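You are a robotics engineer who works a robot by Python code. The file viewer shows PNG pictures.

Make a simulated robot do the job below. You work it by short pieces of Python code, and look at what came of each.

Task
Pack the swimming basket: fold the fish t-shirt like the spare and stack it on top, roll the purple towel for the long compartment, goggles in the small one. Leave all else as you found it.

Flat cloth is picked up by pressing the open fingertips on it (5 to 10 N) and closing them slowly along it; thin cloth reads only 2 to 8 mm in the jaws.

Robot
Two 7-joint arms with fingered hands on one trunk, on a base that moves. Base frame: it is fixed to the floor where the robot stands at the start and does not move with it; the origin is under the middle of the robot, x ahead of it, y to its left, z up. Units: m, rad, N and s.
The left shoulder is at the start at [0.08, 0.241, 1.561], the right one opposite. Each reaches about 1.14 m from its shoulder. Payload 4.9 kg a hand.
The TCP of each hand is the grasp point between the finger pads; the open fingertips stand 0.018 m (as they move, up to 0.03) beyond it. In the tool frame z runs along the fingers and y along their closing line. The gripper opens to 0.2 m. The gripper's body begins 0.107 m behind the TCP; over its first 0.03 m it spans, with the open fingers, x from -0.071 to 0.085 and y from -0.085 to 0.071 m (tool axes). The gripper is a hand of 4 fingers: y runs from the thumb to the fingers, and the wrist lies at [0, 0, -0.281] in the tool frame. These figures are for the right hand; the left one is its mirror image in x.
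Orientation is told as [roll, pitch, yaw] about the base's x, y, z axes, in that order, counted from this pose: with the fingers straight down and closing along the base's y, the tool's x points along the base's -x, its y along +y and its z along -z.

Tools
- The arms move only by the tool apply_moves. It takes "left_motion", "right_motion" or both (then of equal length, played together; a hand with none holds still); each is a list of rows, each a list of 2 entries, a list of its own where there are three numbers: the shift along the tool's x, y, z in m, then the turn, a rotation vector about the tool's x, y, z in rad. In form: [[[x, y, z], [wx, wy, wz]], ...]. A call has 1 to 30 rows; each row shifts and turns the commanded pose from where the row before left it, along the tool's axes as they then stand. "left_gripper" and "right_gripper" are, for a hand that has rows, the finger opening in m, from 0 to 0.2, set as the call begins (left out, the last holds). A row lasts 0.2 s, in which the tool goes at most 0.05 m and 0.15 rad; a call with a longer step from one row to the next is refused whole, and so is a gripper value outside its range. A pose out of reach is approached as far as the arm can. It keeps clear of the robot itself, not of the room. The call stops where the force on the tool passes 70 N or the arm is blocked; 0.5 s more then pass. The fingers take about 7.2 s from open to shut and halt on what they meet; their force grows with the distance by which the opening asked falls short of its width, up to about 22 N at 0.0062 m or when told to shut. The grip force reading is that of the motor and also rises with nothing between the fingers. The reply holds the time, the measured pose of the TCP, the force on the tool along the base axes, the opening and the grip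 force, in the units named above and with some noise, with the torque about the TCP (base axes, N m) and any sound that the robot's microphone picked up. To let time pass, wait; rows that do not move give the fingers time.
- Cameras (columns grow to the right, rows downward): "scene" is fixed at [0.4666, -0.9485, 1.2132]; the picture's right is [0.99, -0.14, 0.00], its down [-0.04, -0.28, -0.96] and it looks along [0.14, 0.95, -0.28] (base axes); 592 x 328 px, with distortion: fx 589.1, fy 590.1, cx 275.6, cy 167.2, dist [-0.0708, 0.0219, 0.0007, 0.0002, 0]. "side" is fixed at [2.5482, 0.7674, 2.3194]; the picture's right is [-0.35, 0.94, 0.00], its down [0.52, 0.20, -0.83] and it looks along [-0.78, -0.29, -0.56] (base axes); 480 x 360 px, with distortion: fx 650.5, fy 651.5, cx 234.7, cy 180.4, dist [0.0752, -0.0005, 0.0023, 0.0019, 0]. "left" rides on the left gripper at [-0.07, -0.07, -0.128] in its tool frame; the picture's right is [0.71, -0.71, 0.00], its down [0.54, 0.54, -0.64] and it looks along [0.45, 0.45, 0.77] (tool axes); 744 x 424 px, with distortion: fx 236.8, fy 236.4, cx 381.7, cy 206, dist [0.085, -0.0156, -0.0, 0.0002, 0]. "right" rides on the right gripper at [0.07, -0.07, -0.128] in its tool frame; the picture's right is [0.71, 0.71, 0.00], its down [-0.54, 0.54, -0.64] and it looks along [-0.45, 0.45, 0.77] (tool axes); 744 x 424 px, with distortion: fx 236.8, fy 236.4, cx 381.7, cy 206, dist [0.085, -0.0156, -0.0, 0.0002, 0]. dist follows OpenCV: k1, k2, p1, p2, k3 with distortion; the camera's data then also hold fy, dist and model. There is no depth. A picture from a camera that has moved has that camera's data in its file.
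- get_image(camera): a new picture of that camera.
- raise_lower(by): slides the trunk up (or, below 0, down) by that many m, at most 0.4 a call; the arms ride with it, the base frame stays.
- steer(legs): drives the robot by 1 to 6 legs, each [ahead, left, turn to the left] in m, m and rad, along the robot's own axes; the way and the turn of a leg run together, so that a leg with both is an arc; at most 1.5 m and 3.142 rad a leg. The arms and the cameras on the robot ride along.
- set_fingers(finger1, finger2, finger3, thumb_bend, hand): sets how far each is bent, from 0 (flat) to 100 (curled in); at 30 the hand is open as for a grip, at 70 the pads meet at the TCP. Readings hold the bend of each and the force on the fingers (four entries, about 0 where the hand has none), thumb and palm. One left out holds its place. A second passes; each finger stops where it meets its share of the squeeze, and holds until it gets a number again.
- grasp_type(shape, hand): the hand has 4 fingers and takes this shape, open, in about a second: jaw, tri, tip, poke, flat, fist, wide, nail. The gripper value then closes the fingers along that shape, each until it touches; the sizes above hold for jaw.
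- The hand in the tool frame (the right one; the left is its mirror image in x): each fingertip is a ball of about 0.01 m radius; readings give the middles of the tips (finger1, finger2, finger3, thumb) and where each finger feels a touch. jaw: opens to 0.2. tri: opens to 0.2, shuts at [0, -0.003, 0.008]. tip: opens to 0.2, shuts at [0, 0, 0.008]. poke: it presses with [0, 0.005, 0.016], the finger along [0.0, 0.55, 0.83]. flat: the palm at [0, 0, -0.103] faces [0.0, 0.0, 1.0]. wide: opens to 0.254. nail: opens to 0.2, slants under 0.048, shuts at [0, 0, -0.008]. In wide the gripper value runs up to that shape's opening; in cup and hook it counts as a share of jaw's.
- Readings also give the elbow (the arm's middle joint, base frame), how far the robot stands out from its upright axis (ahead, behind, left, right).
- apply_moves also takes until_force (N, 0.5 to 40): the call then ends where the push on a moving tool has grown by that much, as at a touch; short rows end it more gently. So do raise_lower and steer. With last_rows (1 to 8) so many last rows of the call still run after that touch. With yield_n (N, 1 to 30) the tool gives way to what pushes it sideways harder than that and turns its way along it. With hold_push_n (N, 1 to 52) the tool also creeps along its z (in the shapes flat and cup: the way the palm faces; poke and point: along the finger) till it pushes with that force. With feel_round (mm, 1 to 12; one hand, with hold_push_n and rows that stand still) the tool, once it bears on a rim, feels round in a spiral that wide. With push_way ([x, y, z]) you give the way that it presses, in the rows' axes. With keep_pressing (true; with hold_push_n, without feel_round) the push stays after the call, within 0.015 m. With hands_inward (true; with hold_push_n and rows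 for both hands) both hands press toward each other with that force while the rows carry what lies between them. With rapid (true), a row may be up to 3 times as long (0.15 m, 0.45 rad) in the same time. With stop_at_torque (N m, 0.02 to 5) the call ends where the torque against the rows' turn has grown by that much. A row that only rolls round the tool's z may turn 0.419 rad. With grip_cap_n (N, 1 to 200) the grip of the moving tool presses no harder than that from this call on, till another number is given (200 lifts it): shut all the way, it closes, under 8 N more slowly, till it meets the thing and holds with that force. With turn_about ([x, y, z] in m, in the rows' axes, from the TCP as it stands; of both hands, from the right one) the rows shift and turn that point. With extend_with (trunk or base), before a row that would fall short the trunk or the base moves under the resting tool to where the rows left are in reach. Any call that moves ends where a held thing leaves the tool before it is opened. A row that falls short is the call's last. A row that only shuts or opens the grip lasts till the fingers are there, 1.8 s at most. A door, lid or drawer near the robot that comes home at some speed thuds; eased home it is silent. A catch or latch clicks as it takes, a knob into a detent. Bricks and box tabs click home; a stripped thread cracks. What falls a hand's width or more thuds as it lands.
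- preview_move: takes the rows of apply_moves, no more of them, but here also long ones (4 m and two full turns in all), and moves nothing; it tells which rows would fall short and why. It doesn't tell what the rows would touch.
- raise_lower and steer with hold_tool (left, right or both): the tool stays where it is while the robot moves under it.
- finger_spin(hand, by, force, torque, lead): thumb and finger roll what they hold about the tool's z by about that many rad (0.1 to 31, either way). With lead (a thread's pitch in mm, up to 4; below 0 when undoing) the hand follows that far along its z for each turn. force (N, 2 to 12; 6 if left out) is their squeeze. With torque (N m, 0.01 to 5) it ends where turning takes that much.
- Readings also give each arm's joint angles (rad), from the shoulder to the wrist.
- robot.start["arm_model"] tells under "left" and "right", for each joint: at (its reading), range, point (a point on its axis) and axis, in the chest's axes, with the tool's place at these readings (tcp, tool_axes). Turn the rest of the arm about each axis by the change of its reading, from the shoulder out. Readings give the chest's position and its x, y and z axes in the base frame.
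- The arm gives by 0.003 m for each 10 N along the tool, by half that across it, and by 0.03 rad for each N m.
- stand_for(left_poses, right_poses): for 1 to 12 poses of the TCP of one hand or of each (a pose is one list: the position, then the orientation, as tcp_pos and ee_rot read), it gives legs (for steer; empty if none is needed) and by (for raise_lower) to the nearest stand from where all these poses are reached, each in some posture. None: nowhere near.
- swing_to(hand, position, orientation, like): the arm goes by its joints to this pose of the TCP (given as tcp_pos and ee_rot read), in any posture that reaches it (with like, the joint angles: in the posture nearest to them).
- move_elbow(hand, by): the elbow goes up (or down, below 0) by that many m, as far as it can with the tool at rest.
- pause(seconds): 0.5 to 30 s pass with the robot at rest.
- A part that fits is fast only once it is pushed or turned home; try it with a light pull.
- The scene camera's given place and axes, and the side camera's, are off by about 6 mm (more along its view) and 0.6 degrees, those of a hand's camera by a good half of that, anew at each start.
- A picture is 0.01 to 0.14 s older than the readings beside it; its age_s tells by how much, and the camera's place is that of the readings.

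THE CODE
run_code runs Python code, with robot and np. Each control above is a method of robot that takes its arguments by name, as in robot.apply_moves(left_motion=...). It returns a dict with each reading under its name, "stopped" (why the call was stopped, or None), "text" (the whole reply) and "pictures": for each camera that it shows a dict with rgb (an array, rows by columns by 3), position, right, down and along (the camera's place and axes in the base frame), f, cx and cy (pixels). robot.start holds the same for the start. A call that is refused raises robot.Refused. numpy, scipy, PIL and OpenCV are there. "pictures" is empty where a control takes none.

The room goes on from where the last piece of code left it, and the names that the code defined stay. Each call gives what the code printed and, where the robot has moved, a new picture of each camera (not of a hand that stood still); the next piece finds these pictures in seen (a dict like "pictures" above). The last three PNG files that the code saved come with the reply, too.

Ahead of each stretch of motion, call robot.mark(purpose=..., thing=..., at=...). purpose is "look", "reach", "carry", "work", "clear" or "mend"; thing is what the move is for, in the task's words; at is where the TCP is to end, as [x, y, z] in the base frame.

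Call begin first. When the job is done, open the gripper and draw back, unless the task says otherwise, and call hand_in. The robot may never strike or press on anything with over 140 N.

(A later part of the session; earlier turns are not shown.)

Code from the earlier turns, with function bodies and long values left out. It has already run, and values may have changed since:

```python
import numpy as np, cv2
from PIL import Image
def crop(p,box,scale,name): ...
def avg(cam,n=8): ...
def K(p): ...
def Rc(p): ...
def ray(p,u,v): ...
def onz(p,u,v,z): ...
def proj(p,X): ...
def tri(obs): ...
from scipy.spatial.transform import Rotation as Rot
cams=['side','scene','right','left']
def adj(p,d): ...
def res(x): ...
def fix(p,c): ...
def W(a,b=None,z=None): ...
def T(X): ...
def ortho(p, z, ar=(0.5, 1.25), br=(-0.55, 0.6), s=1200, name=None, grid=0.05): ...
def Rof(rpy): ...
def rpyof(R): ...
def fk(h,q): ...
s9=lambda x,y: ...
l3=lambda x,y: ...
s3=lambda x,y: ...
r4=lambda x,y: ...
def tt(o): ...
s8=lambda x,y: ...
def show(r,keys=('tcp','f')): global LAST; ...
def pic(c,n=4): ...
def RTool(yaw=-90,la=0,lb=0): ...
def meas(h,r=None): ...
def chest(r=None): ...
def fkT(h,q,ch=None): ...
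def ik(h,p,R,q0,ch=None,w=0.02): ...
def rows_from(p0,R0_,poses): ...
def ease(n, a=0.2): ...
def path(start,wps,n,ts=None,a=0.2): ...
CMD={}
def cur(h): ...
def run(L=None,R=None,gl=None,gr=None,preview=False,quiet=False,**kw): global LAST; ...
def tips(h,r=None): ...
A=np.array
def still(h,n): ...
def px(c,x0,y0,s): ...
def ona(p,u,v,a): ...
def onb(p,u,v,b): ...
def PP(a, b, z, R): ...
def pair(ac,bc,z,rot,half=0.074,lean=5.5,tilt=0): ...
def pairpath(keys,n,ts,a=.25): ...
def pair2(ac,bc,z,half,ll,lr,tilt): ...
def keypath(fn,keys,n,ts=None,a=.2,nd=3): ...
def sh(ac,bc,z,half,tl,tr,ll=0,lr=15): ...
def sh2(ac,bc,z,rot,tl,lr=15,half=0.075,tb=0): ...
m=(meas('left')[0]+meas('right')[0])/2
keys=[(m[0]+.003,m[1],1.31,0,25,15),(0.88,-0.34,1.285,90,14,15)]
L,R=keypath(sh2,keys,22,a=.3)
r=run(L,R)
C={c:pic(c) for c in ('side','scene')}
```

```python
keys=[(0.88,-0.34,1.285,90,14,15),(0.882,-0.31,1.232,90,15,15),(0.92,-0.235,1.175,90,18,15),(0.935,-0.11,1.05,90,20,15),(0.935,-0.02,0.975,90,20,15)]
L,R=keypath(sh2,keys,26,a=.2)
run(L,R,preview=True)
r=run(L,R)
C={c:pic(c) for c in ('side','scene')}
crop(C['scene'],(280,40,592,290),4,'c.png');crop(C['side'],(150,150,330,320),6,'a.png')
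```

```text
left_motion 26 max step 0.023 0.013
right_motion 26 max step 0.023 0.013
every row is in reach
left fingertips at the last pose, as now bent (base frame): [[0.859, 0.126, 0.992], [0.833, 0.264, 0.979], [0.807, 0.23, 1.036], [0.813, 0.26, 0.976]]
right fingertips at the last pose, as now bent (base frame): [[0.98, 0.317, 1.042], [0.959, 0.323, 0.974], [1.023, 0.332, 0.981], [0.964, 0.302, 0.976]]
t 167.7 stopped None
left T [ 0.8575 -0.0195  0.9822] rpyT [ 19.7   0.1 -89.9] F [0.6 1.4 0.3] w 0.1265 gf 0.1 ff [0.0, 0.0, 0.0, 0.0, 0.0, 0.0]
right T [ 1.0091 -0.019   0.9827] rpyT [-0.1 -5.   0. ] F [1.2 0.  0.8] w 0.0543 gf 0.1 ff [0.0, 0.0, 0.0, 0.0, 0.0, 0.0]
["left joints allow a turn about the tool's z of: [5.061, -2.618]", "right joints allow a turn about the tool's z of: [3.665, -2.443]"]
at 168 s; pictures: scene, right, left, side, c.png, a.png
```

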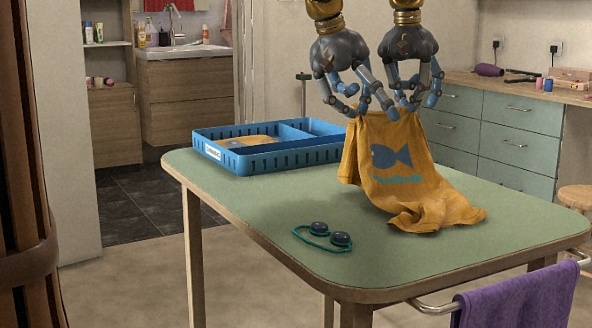

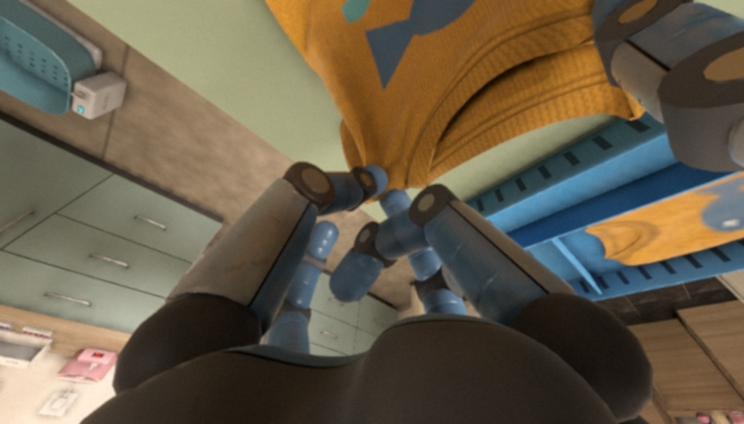

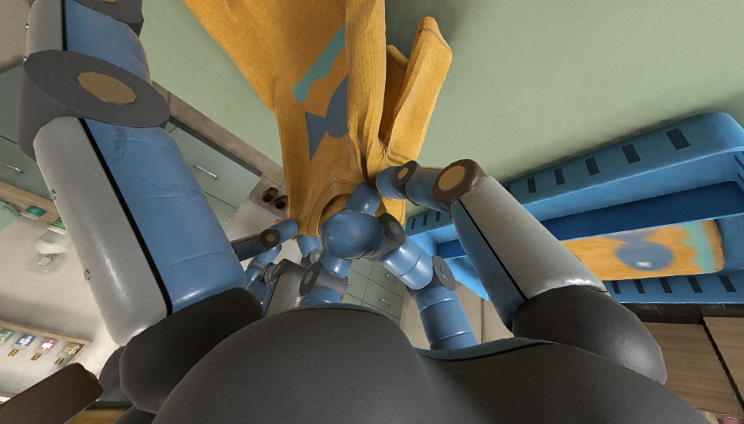

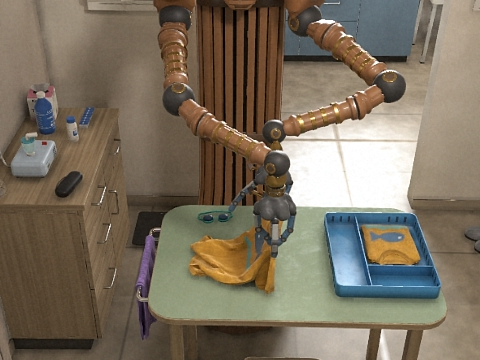

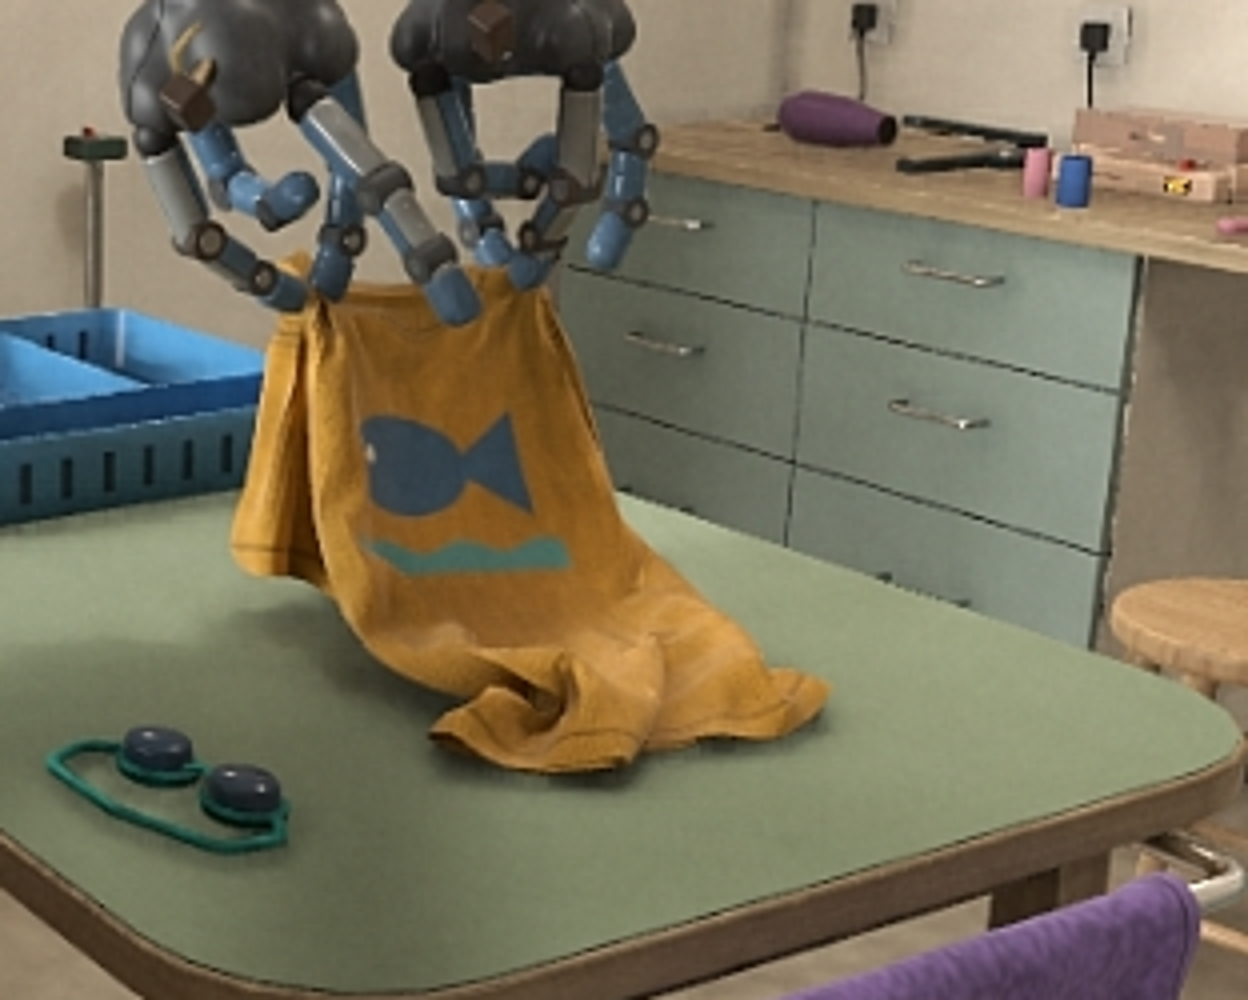

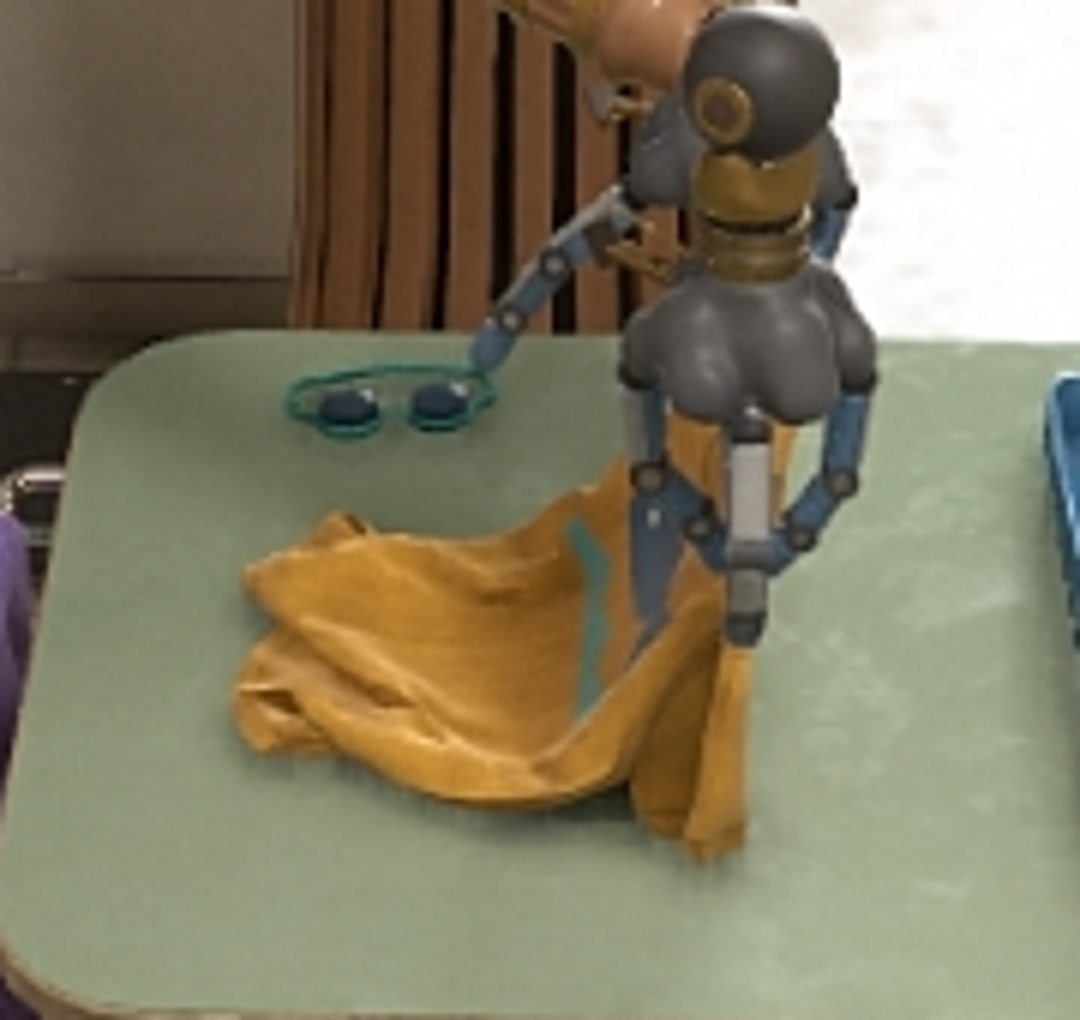

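```python
LAST=robot.set_fingers(finger2=61,thumb_bend=61,finger3=0,hand='right')
def go(L=None,R=None,**kw):
    """run; if the stop only reports my own release, go on with the rest of the path"""
    r=run(L,R,**kw)
    if r['stopped'] and 'left the tool' in str(r['stopped']):
        k=int(str(r['stopped']).split('row ')[1].split()[0])
        n=len(L or R)
        if k<n:
            kw2={a:b for a,b in kw.items() if a not in('gl','gr')}
            L2=L[k:] if L else None;R2=R[k:] if R else None
            r=run(L2,R2,**kw2)
    return r
R=path(cur('right'),[PP(1.01,-0.03,1.0,RTool(yaw=-5,la=-4)),PP(0.95,-0.22,0.97,RTool(yaw=-55)),PP(0.83,-0.30,0.915,RTool(yaw=-90))],22,ts=[.15,.62,1],a=.2)
run(None,R,preview=True)
r=go(None,R)
C={c:pic(c) for c in cams}
crop(C['scene'],(330,130,510,250),7,'c.png');crop(C['right'],(200,0,600,300),3.3,'a.png');crop(C['side'],(170,200,300,310),9,'b.png')
```

```text
right_motion 22 max step 0.031 0.106
every row is in reach
right fingertips at the last pose, as now bent (base frame): [[0.891, -0.036, 0.98], [0.912, -0.002, 0.914], [0.918, -0.116, 0.921], [0.852, -0.023, 0.915]]
t 174.8 stopped None
left T [ 0.8573 -0.0202  0.9824] rpyT [ 19.7   0.1 -89.9] F [0.9 0.3 0.5] w 0.1265 gf 0.2 ff [0.1, 0.0, 0.0, 0.0, 0.0, 0.1]
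right T [ 0.8302 -0.2994  0.9232] rpyT [  0.2   0.  -89.9] F [ 1.6  0.5 -0.8] w 0.0619 gf 0.1 ff [0.1, 0.0, 0.0, 0.0, 0.0, 0.1]
["right joints allow a turn about the tool's z of: [2.443, -4.189]"]
at 175 s; pictures: scene, right, side, c.png, a.png, b.png
```

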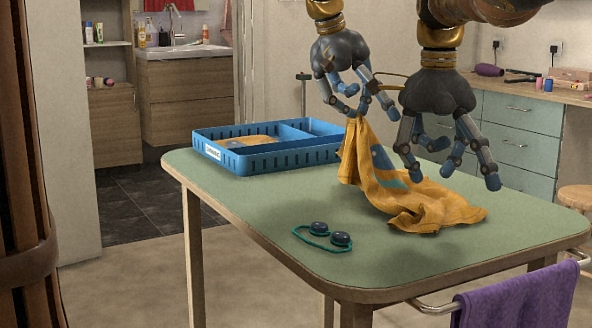

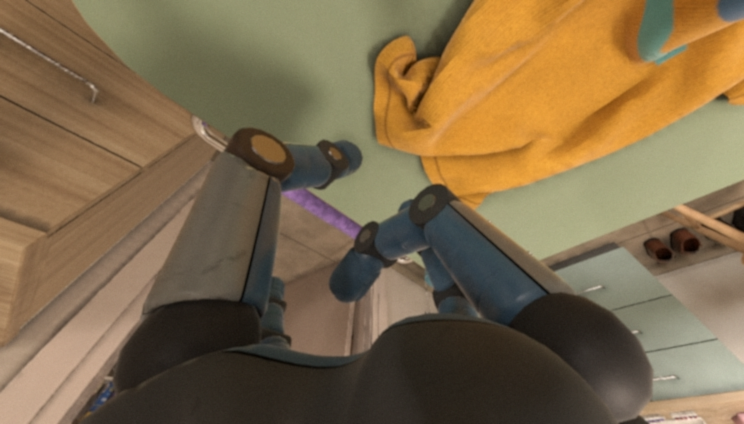

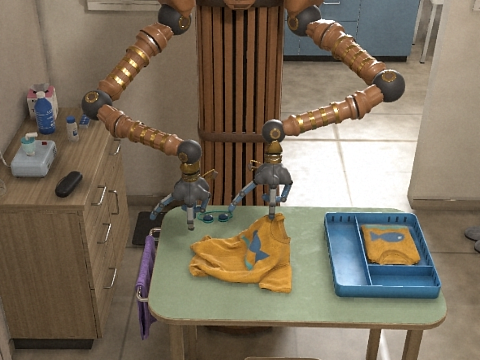

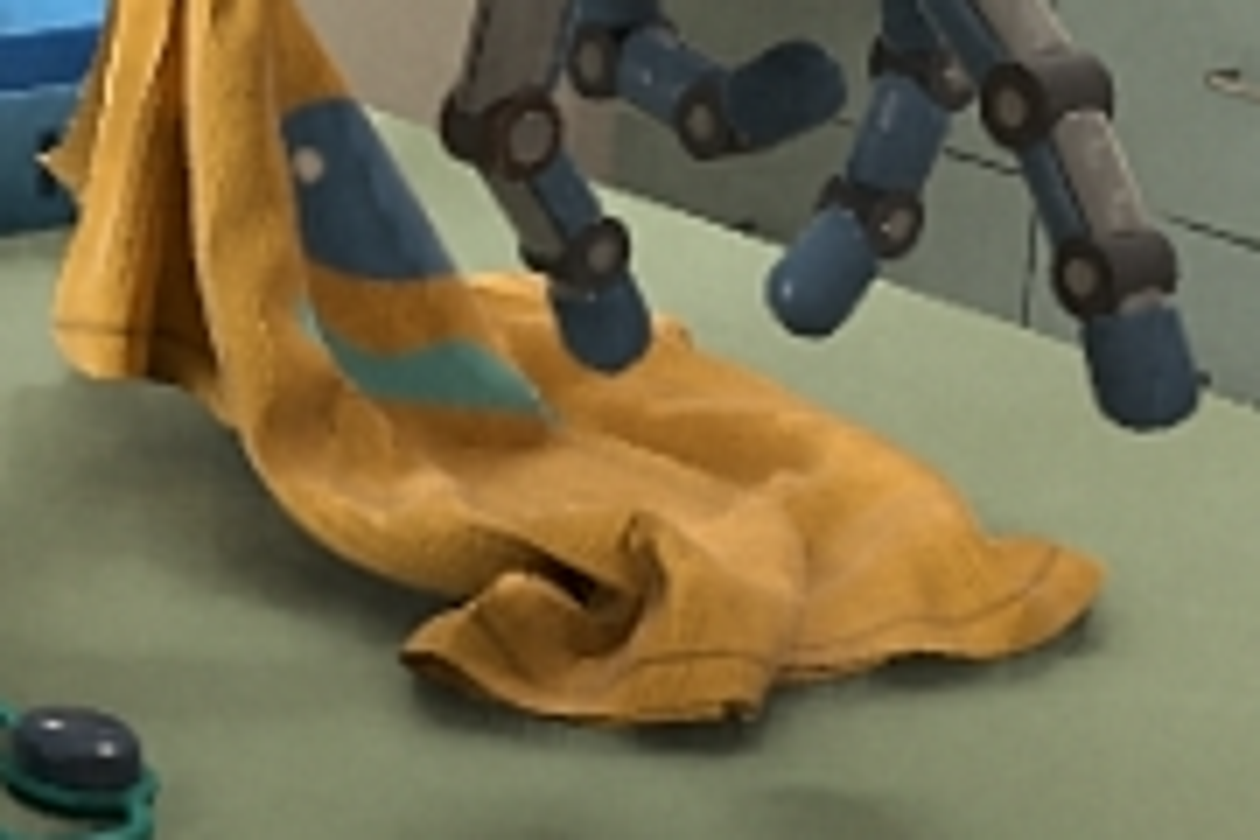

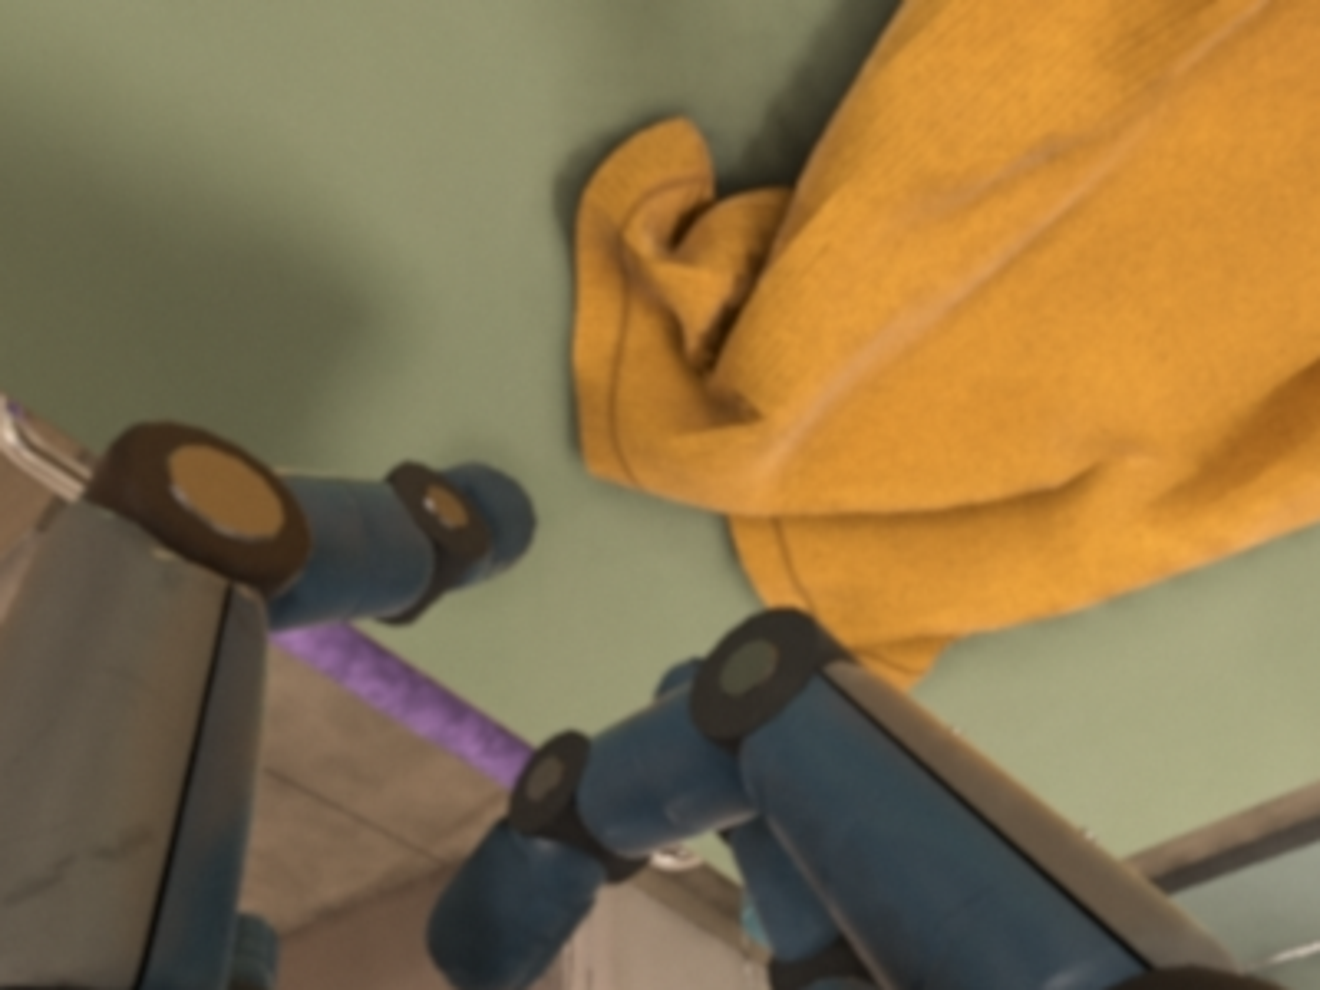

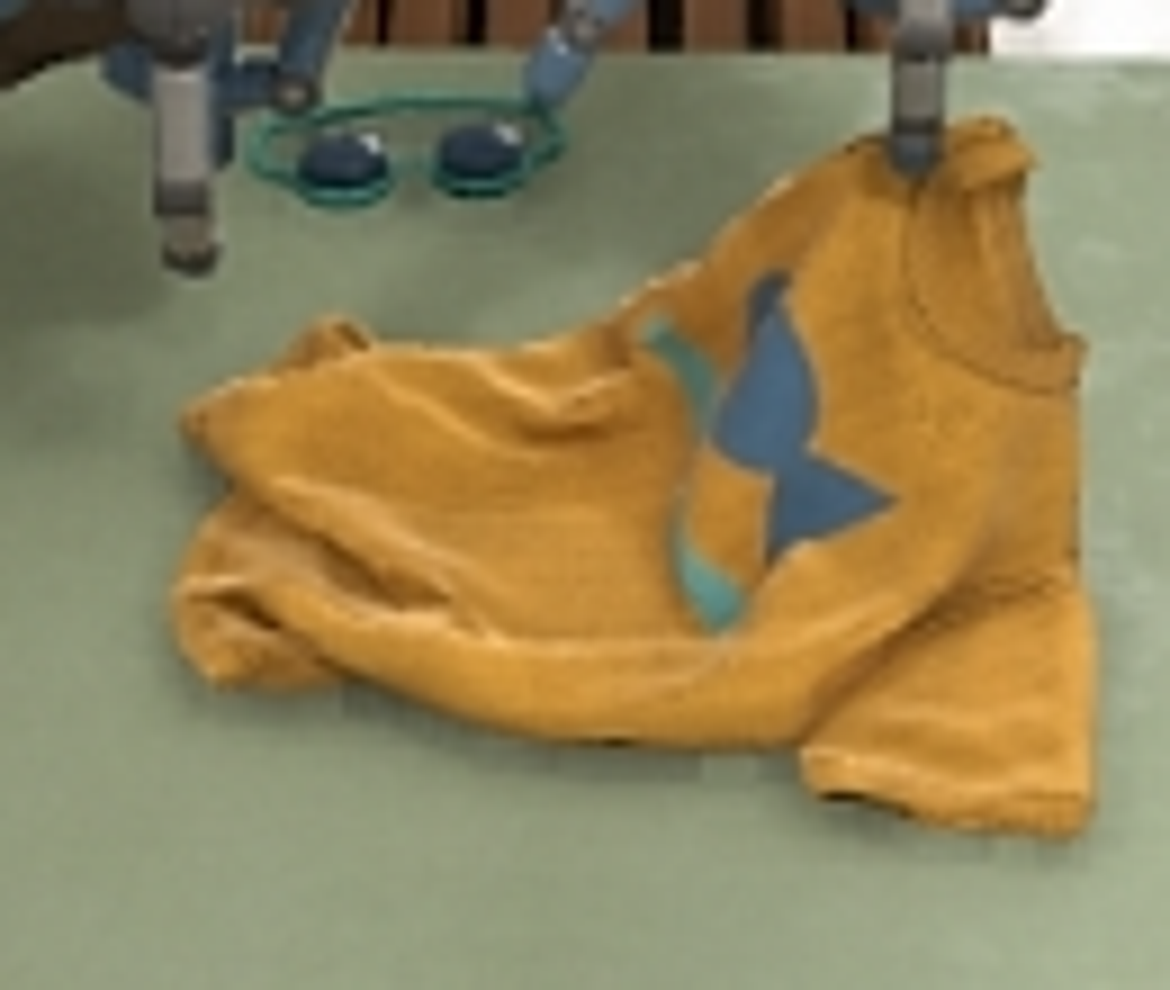

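```python
for c in ['side','scene','right','left']: C[c]=pic(c,4)
crop(C['scene'],(150,60,592,328),2.6,'a.png')
crop(C['side'],(100,60,420,300),3.5,'b.png')
crop(C['right'],(0,0,744,424),1.6,'c.png')
print(meas('left')[0],meas('right')[0]); print(tips('left'),tips('right'))
```

```text
[ 0.8573 -0.0202  0.9824] [ 0.8302 -0.2994  0.9232]
[[ 0.8542 -0.1619  0.9919]
 [ 0.8739 -0.0233  0.979 ]
 [ 0.8384 -0.0467  1.0358]
 [ 0.8533 -0.0201  0.976 ]] [[ 0.8298 -0.3244  0.9802]
 [ 0.8622 -0.2995  0.9153]
 [ 0.83   -0.4391  0.9328]
 [ 0.7981 -0.2994  0.9153]]
at 175 s; pictures: a.png, b.png, c.png
```

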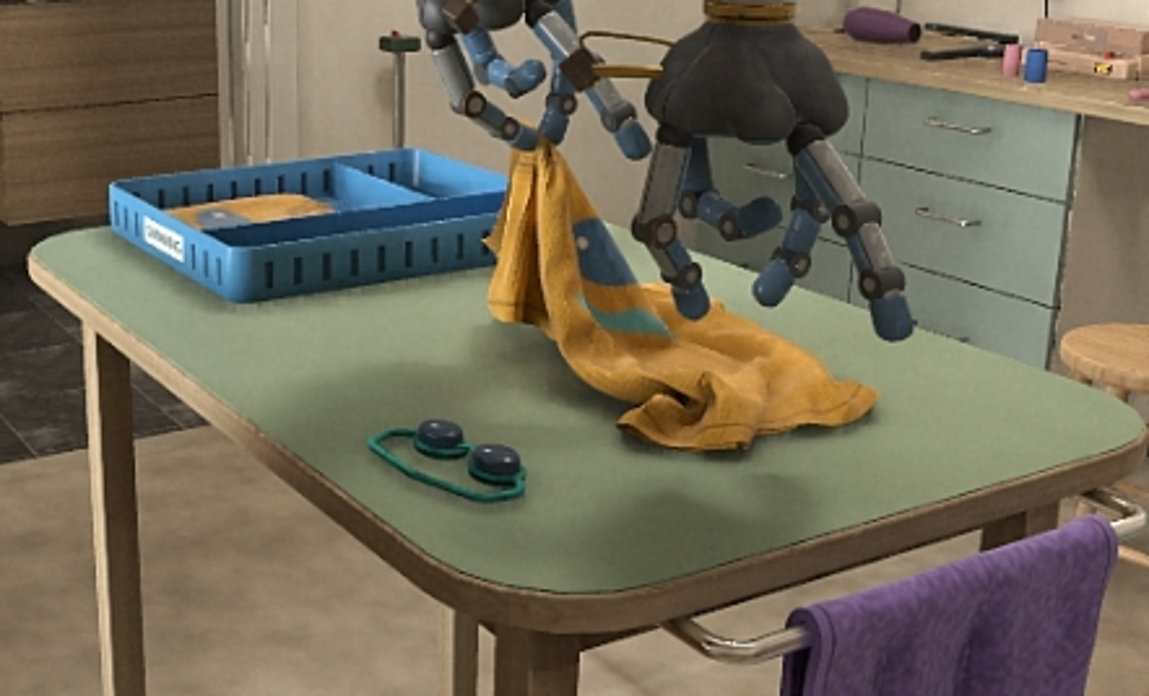

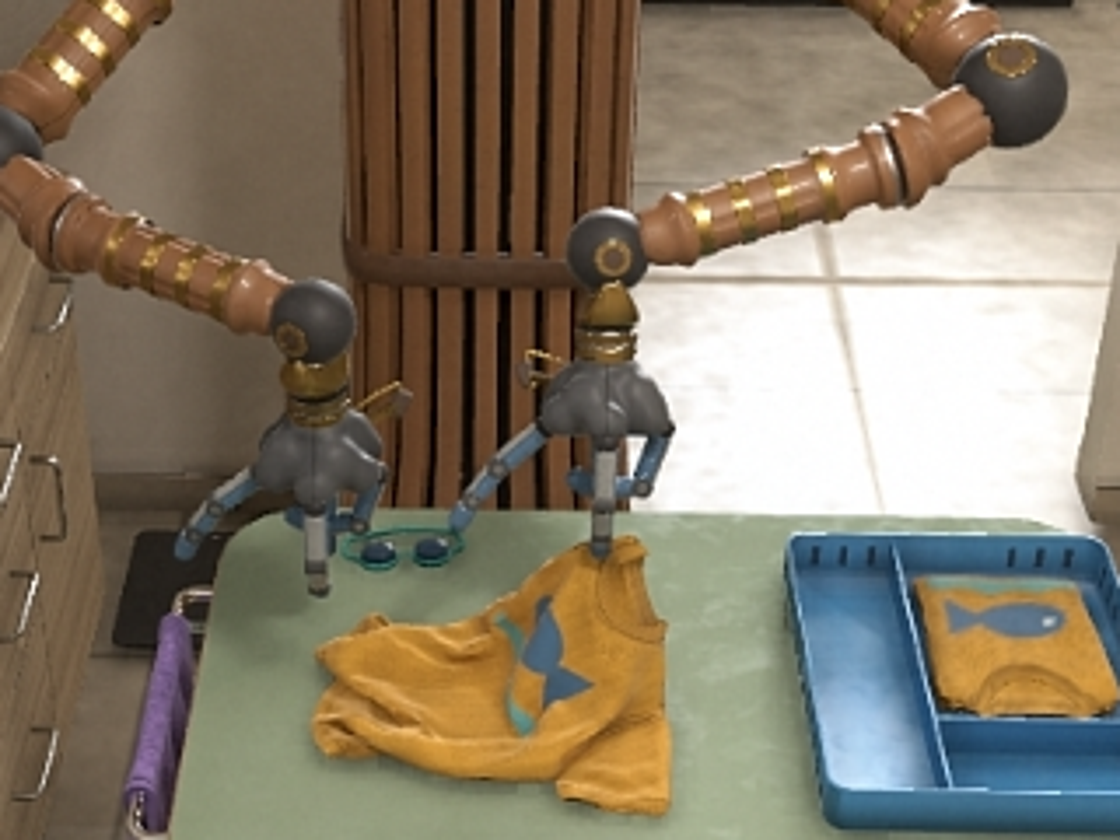

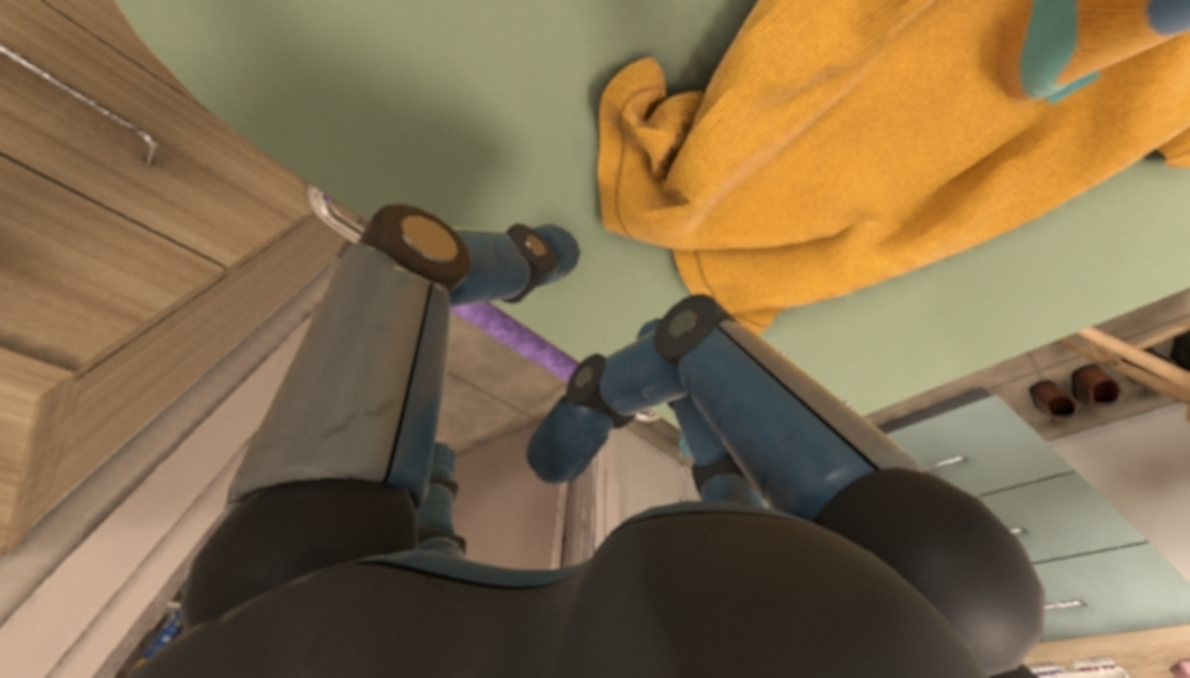

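```python
r_=px('right',0,0,1.6); s_=px('scene',150,60,2.6); d_=px('side',100,60,3.5)
print('corner',tt([r_(655,60),s_(617,425)]))
print('ridge end',tt([r_(605,228),s_(750,447)]))
print('mid hem',tt([r_(600,110),s_(660,443)]))
for p in [(655,60),(620,70),(600,110),(598,170),(605,228),(675,250),(690,300),(760,332)]:
    print(p,T(onz(*r_(*p),0.806)).round(3),T(onz(*r_(*p),0.82)).round(3))
crop(C['right'],(350,10,520,230),5,'a.png')
crop(C['scene'],(370,170,500,245),9,'b.png')
ortho(C['right'],0.81,(0.68,1.08),(-0.40,-0.05),2400,'c.png',0.02)
print(C['left']['position'])
```

```text
corner (array([ 0.7942, -0.2298,  0.8033]), [array([-0., -0.]), array([-0., -0.])])
ridge end (array([ 0.8412, -0.3146,  0.8064]), [array([0.3, 1.7]), array([-1. ,  0.3])])
mid hem (array([ 0.7938, -0.2698,  0.8028]), [array([1. , 7.2]), array([-3.2,  0.3])])
(655, 60) [ 0.794 -0.23   0.806] [ 0.792 -0.23   0.82 ]
(620, 70) [ 0.784 -0.245  0.806] [ 0.783 -0.245  0.82 ]
(600, 110) [ 0.789 -0.266  0.806] [ 0.787 -0.264  0.82 ]
(598, 170) [ 0.81  -0.29   0.806] [ 0.807 -0.286  0.82 ]
(605, 228) [ 0.84  -0.314  0.806] [ 0.835 -0.309  0.82 ]
(675, 250) [ 0.887 -0.29   0.806] [ 0.88  -0.286  0.82 ]
(690, 300) [ 0.93  -0.309  0.806] [ 0.921 -0.305  0.82 ]
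(760, 332) [ 0.999 -0.288  0.806] [ 0.985 -0.285  0.82 ]
[0.7376 0.1585 1.0789]
at 175 s; pictures: a.png, b.png, c.png
```

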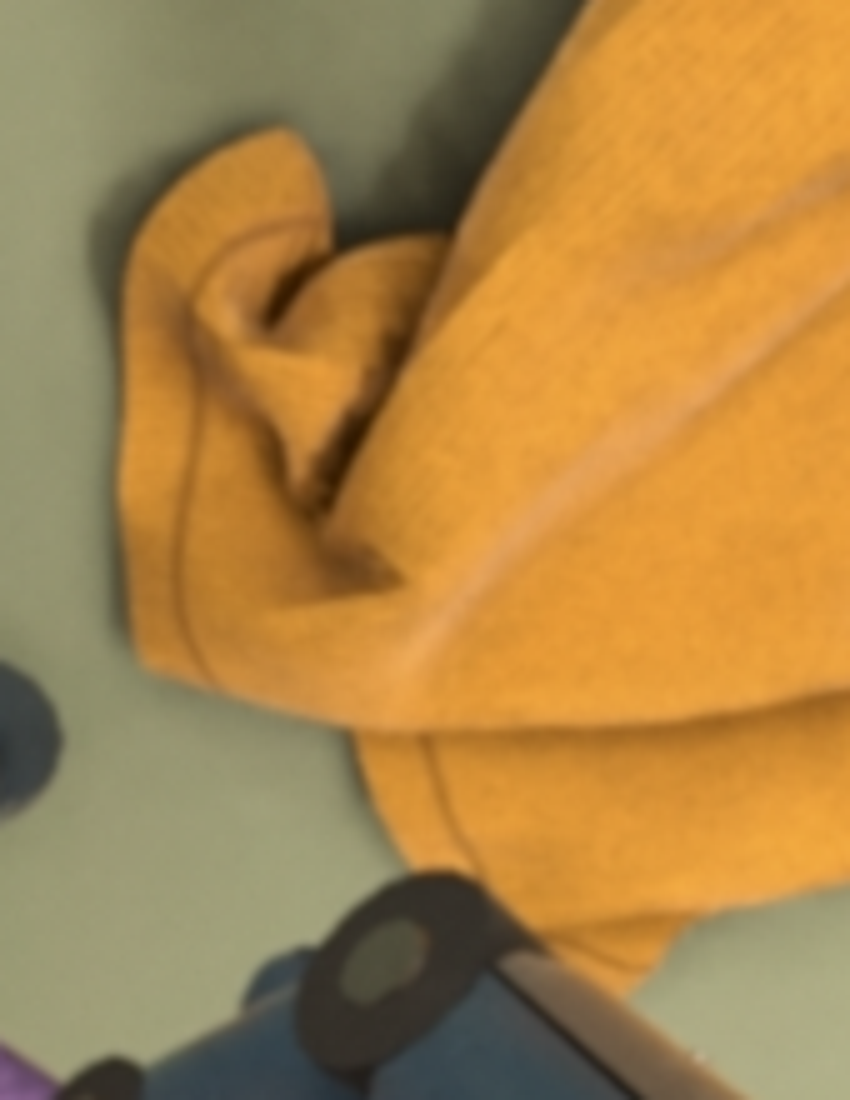

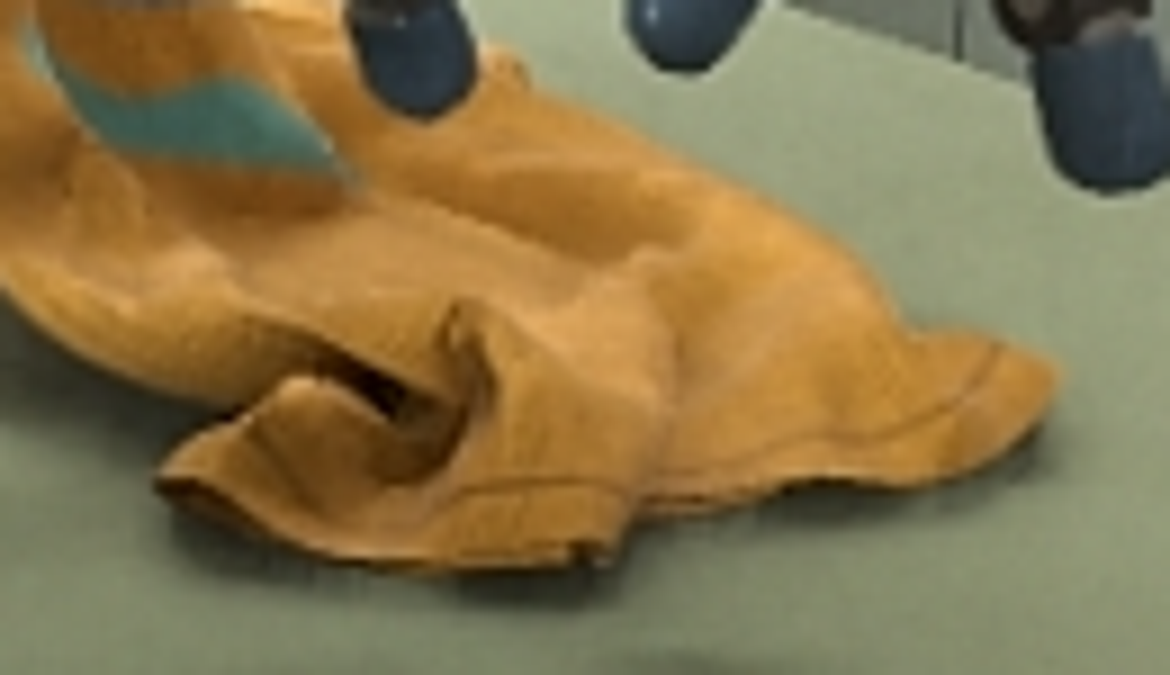

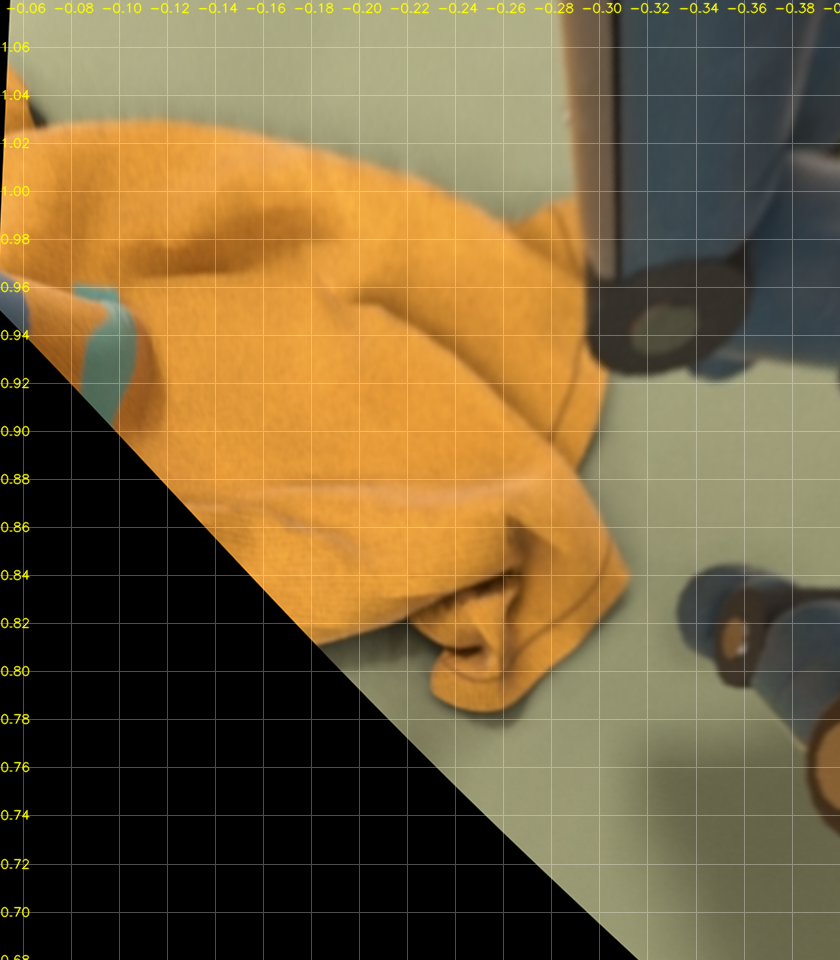

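```python
Rh=RTool(yaw=-143)
P=path(cur('right'),[PP(0.812,-0.272,0.855,Rh),PP(0.812,-0.268,0.811,Rh)],14,ts=[1.0,1.7])
run(None,P,preview=True)
lt=tips('left')[0]
for p,R in P[::2]:
    cam=p+R@A([0.07,-0.07,-0.128]); print(p.round(3),'cam-f1',np.linalg.norm(cam-lt).round(3), 'f3',(p+R@A([-0.14,0,-0.01])).round(3))
print(LAST['right_joints'] if 'right_joints' in LAST else [k for k in LAST.keys()])
print([ (j['range']) for j in robot.start['arm_model']['right']['joints']] if 'joints' in robot.start['arm_model']['right'] else robot.start['arm_model']['right'].keys())
```

```text
right_motion 14 max step 0.011 0.14
every row is in reach
right fingertips at the last pose, as now bent (base frame): [[0.841, -0.009, 0.876], [0.882, -0.006, 0.811], [0.778, -0.103, 0.828], [0.829, 0.03, 0.811]]
[ 0.829 -0.299  0.921] cam-f1 0.127 f3 [ 0.826 -0.439  0.931]
[ 0.823 -0.291  0.909] cam-f1 0.105 f3 [ 0.792 -0.427  0.919]
[ 0.817 -0.281  0.891] cam-f1 0.074 f3 [ 0.749 -0.403  0.901]
[ 0.813 -0.274  0.872] cam-f1 0.044 f3 [ 0.713 -0.373  0.882]
[ 0.812 -0.271  0.854] cam-f1 0.032 f3 [ 0.7   -0.355  0.864]
[ 0.812 -0.269  0.834] cam-f1 0.042 f3 [ 0.7   -0.353  0.844]
[ 0.812 -0.268  0.821] cam-f1 0.052 f3 [ 0.7   -0.352  0.831]
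['stopped', 'text', 'clock', 'left_tcp_pos', 'left_ee_rot', 'left_ft_force', 'left_wrist_torque', 'left_grip_width', 'left_finger_force', 'left_shape', 'left_bend', 'left_finger forces', 'left_fingertips', 'left_joint angles', 'left_elbow', 'right_tcp_pos', 'right_ee_rot', 'right_ft_force', 'right_wrist_torque', 'right_grip_width', 'right_finger_force', 'right_shape', 'right_bend', 'right_finger forces', 'right_fingertips', 'right_joint angles', 'right_elbow', "right joints allow a turn about the tool's z of", 'trunk travel left (down, up)', 'robot x, y, heading', 'stands out', 'chest position', 'chest axes', 'pictures']
dict_keys(['at', 'range', 'point', 'axis', 'slides', 'tcp', 'tool_axes'])
at 175 s; pictures: scene, side
```

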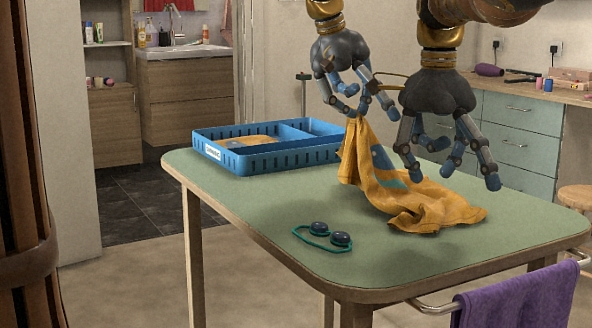

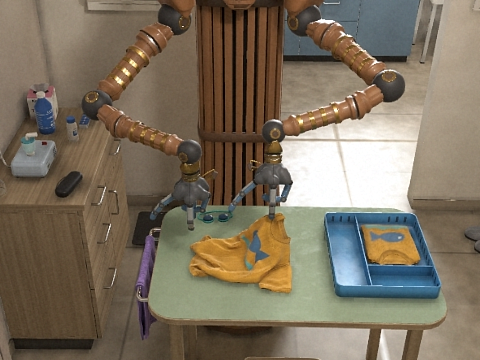

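```python
robot.mark(purpose='mend',thing='fish t-shirt (hem)',at=list(W(0.812,-0.268,0.819)))
PR=path(cur('right'),[PP(0.812,-0.272,0.865,Rh),PP(0.812,-0.269,0.835,Rh)],11,ts=[1.0,1.4])
PL=path(cur('left'),[PP(0.865,0.0,0.965,RTool(yaw=-72,la=-15))],7)
PL=PL+[PL[-1]]*4
run(PL,PR,preview=True)
run(PL,PR)
for c in ['scene','right']: C[c]=pic(c,4)
crop(C['scene'],(350,140,500,250),7,'a.png')
im=ortho(C['right'],0.808,(0.74,0.92),(-0.36,-0.18),5000,None,0.02)
for t in tips('right')[[1,3]]:
    cv2.circle(im,(int((-0.18-t[1])*5000),int((0.92-t[0])*5000)),50,(255,0,0),2)
Image.fromarray(im).save('b.png'); print(tips('right'))
```

```text
left_motion 11 max step 0.004 0.058
right_motion 11 max step 0.012 0.147
every row is in reach
left fingertips at the last pose, as now bent (base frame): [[0.897, 0.168, 0.993], [0.83, 0.289, 0.967], [0.817, 0.256, 1.03], [0.812, 0.278, 0.966]]
right fingertips at the last pose, as now bent (base frame): [[0.842, -0.01, 0.9], [0.882, -0.007, 0.835], [0.778, -0.104, 0.853], [0.829, 0.029, 0.835]]
t 177.9 stopped None
left T [0.8631 0.0002 0.9727] rpyT [ 14.4  -4.4 -72.7] F [ 2.6 -1.2 -0.2] w 0.1265 gf 0.1 ff [0.0, 0.0, 0.1, 0.0, 0.0, 0.0]
right T [ 0.8124 -0.2681  0.8428] rpyT [   0.     0.2 -142.9] F [-0.4 -0.5  0.5] w 0.0619 gf 0.0 ff [0.1, 0.1, 0.1, 0.0, 0.0, 0.1]
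["left joints allow a turn about the tool's z of: [5.061, -2.269]", "right joints allow a turn about the tool's z of: [1.571, -5.236]"]
[[ 0.7922 -0.2831  0.8997]
 [ 0.8316 -0.2937  0.8348]
 [ 0.7008 -0.3522  0.852 ]
 [ 0.793  -0.2425  0.835 ]]
at 178 s; pictures: scene, right, left, side, a.png, b.png
```

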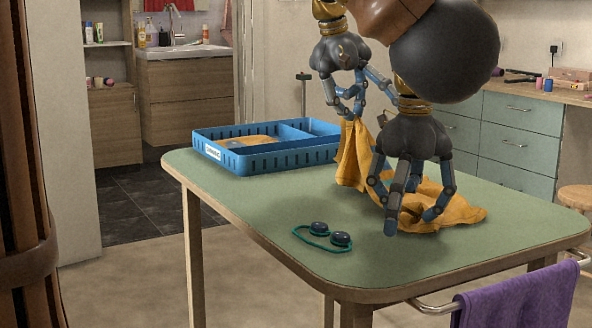

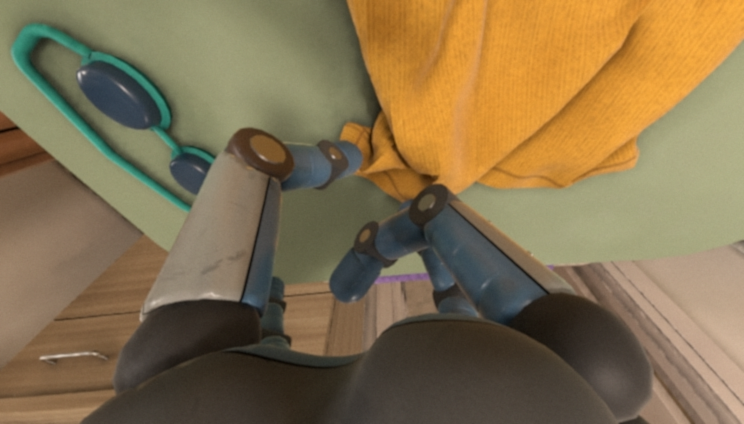

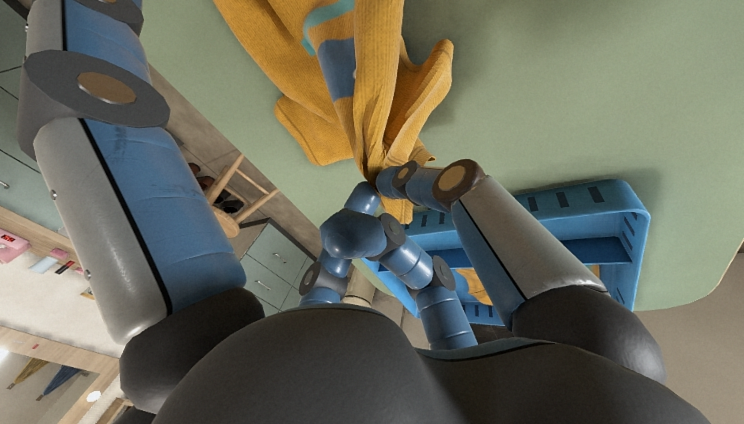

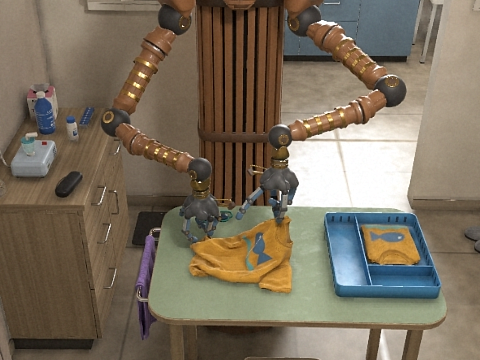

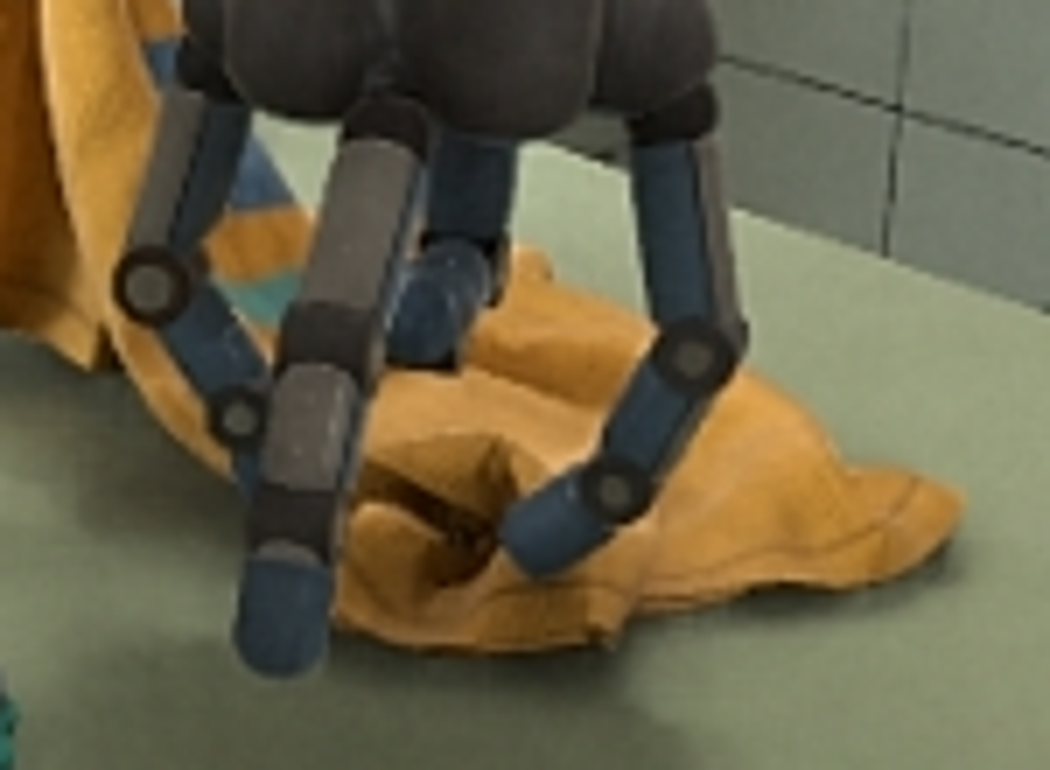

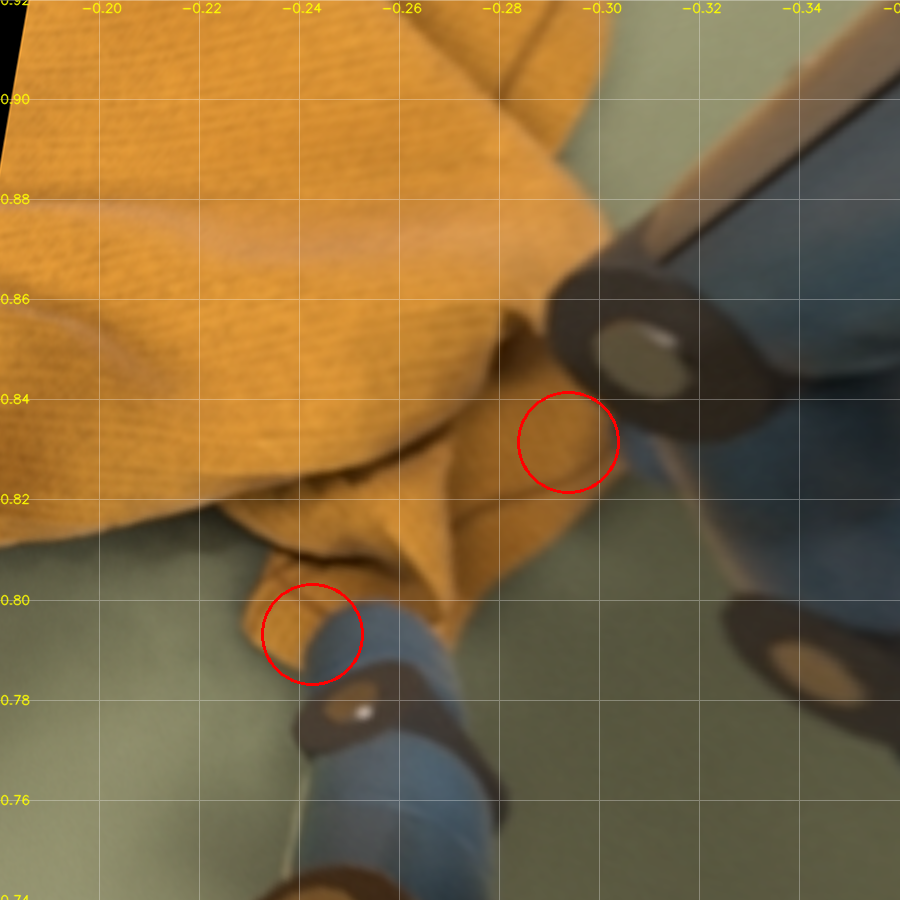

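```python
run(None,path(cur('right'),[PP(0.8105,-0.2692,0.8105,Rh)],5))
r=robot.set_fingers(hand='right',finger2=72,thumb_bend=72);show(r);print(r['right_bend'])
```

```text
t 179.3 stopped None
left T [0.8628 0.0004 0.9731] rpyT [ 14.4  -4.4 -72.7] F [ 2.8 -1.3 -0.3] w 0.1265 gf 0.0 ff [0.0, 0.0, 0.0, 0.1, 0.0, 0.0]
right T [ 0.8115 -0.2678  0.8208] rpyT [   0.     0.3 -142.9] F [ 0.3 -0.1  6.9] w 0.0616 gf 0.1 ff [0.0, 0.0, 0.0, 0.0, 0.0, 0.1]
["right joints allow a turn about the tool's z of: [1.571, -5.236]"]
t 180.5 stopped None
left T [0.8631 0.0001 0.9727] rpyT [ 14.4  -4.4 -72.7] F [ 2.8 -1.3 -0.2] w 0.1265 gf 0.0 ff [0.1, 0.1, 0.0, 0.0, 0.1, 0.0]
right T [ 0.8121 -0.2685  0.8208] rpyT [   0.1    0.3 -142.9] F [ 2.1 -2.3  6. ] w 0.0528 gf 0.0 ff [0.0, 0.0, 0.0, 0.0, 0.0, 0.0]
[100.0, 68.0, 10.0, 70.0]
at 180 s; pictures: scene, right, side
```

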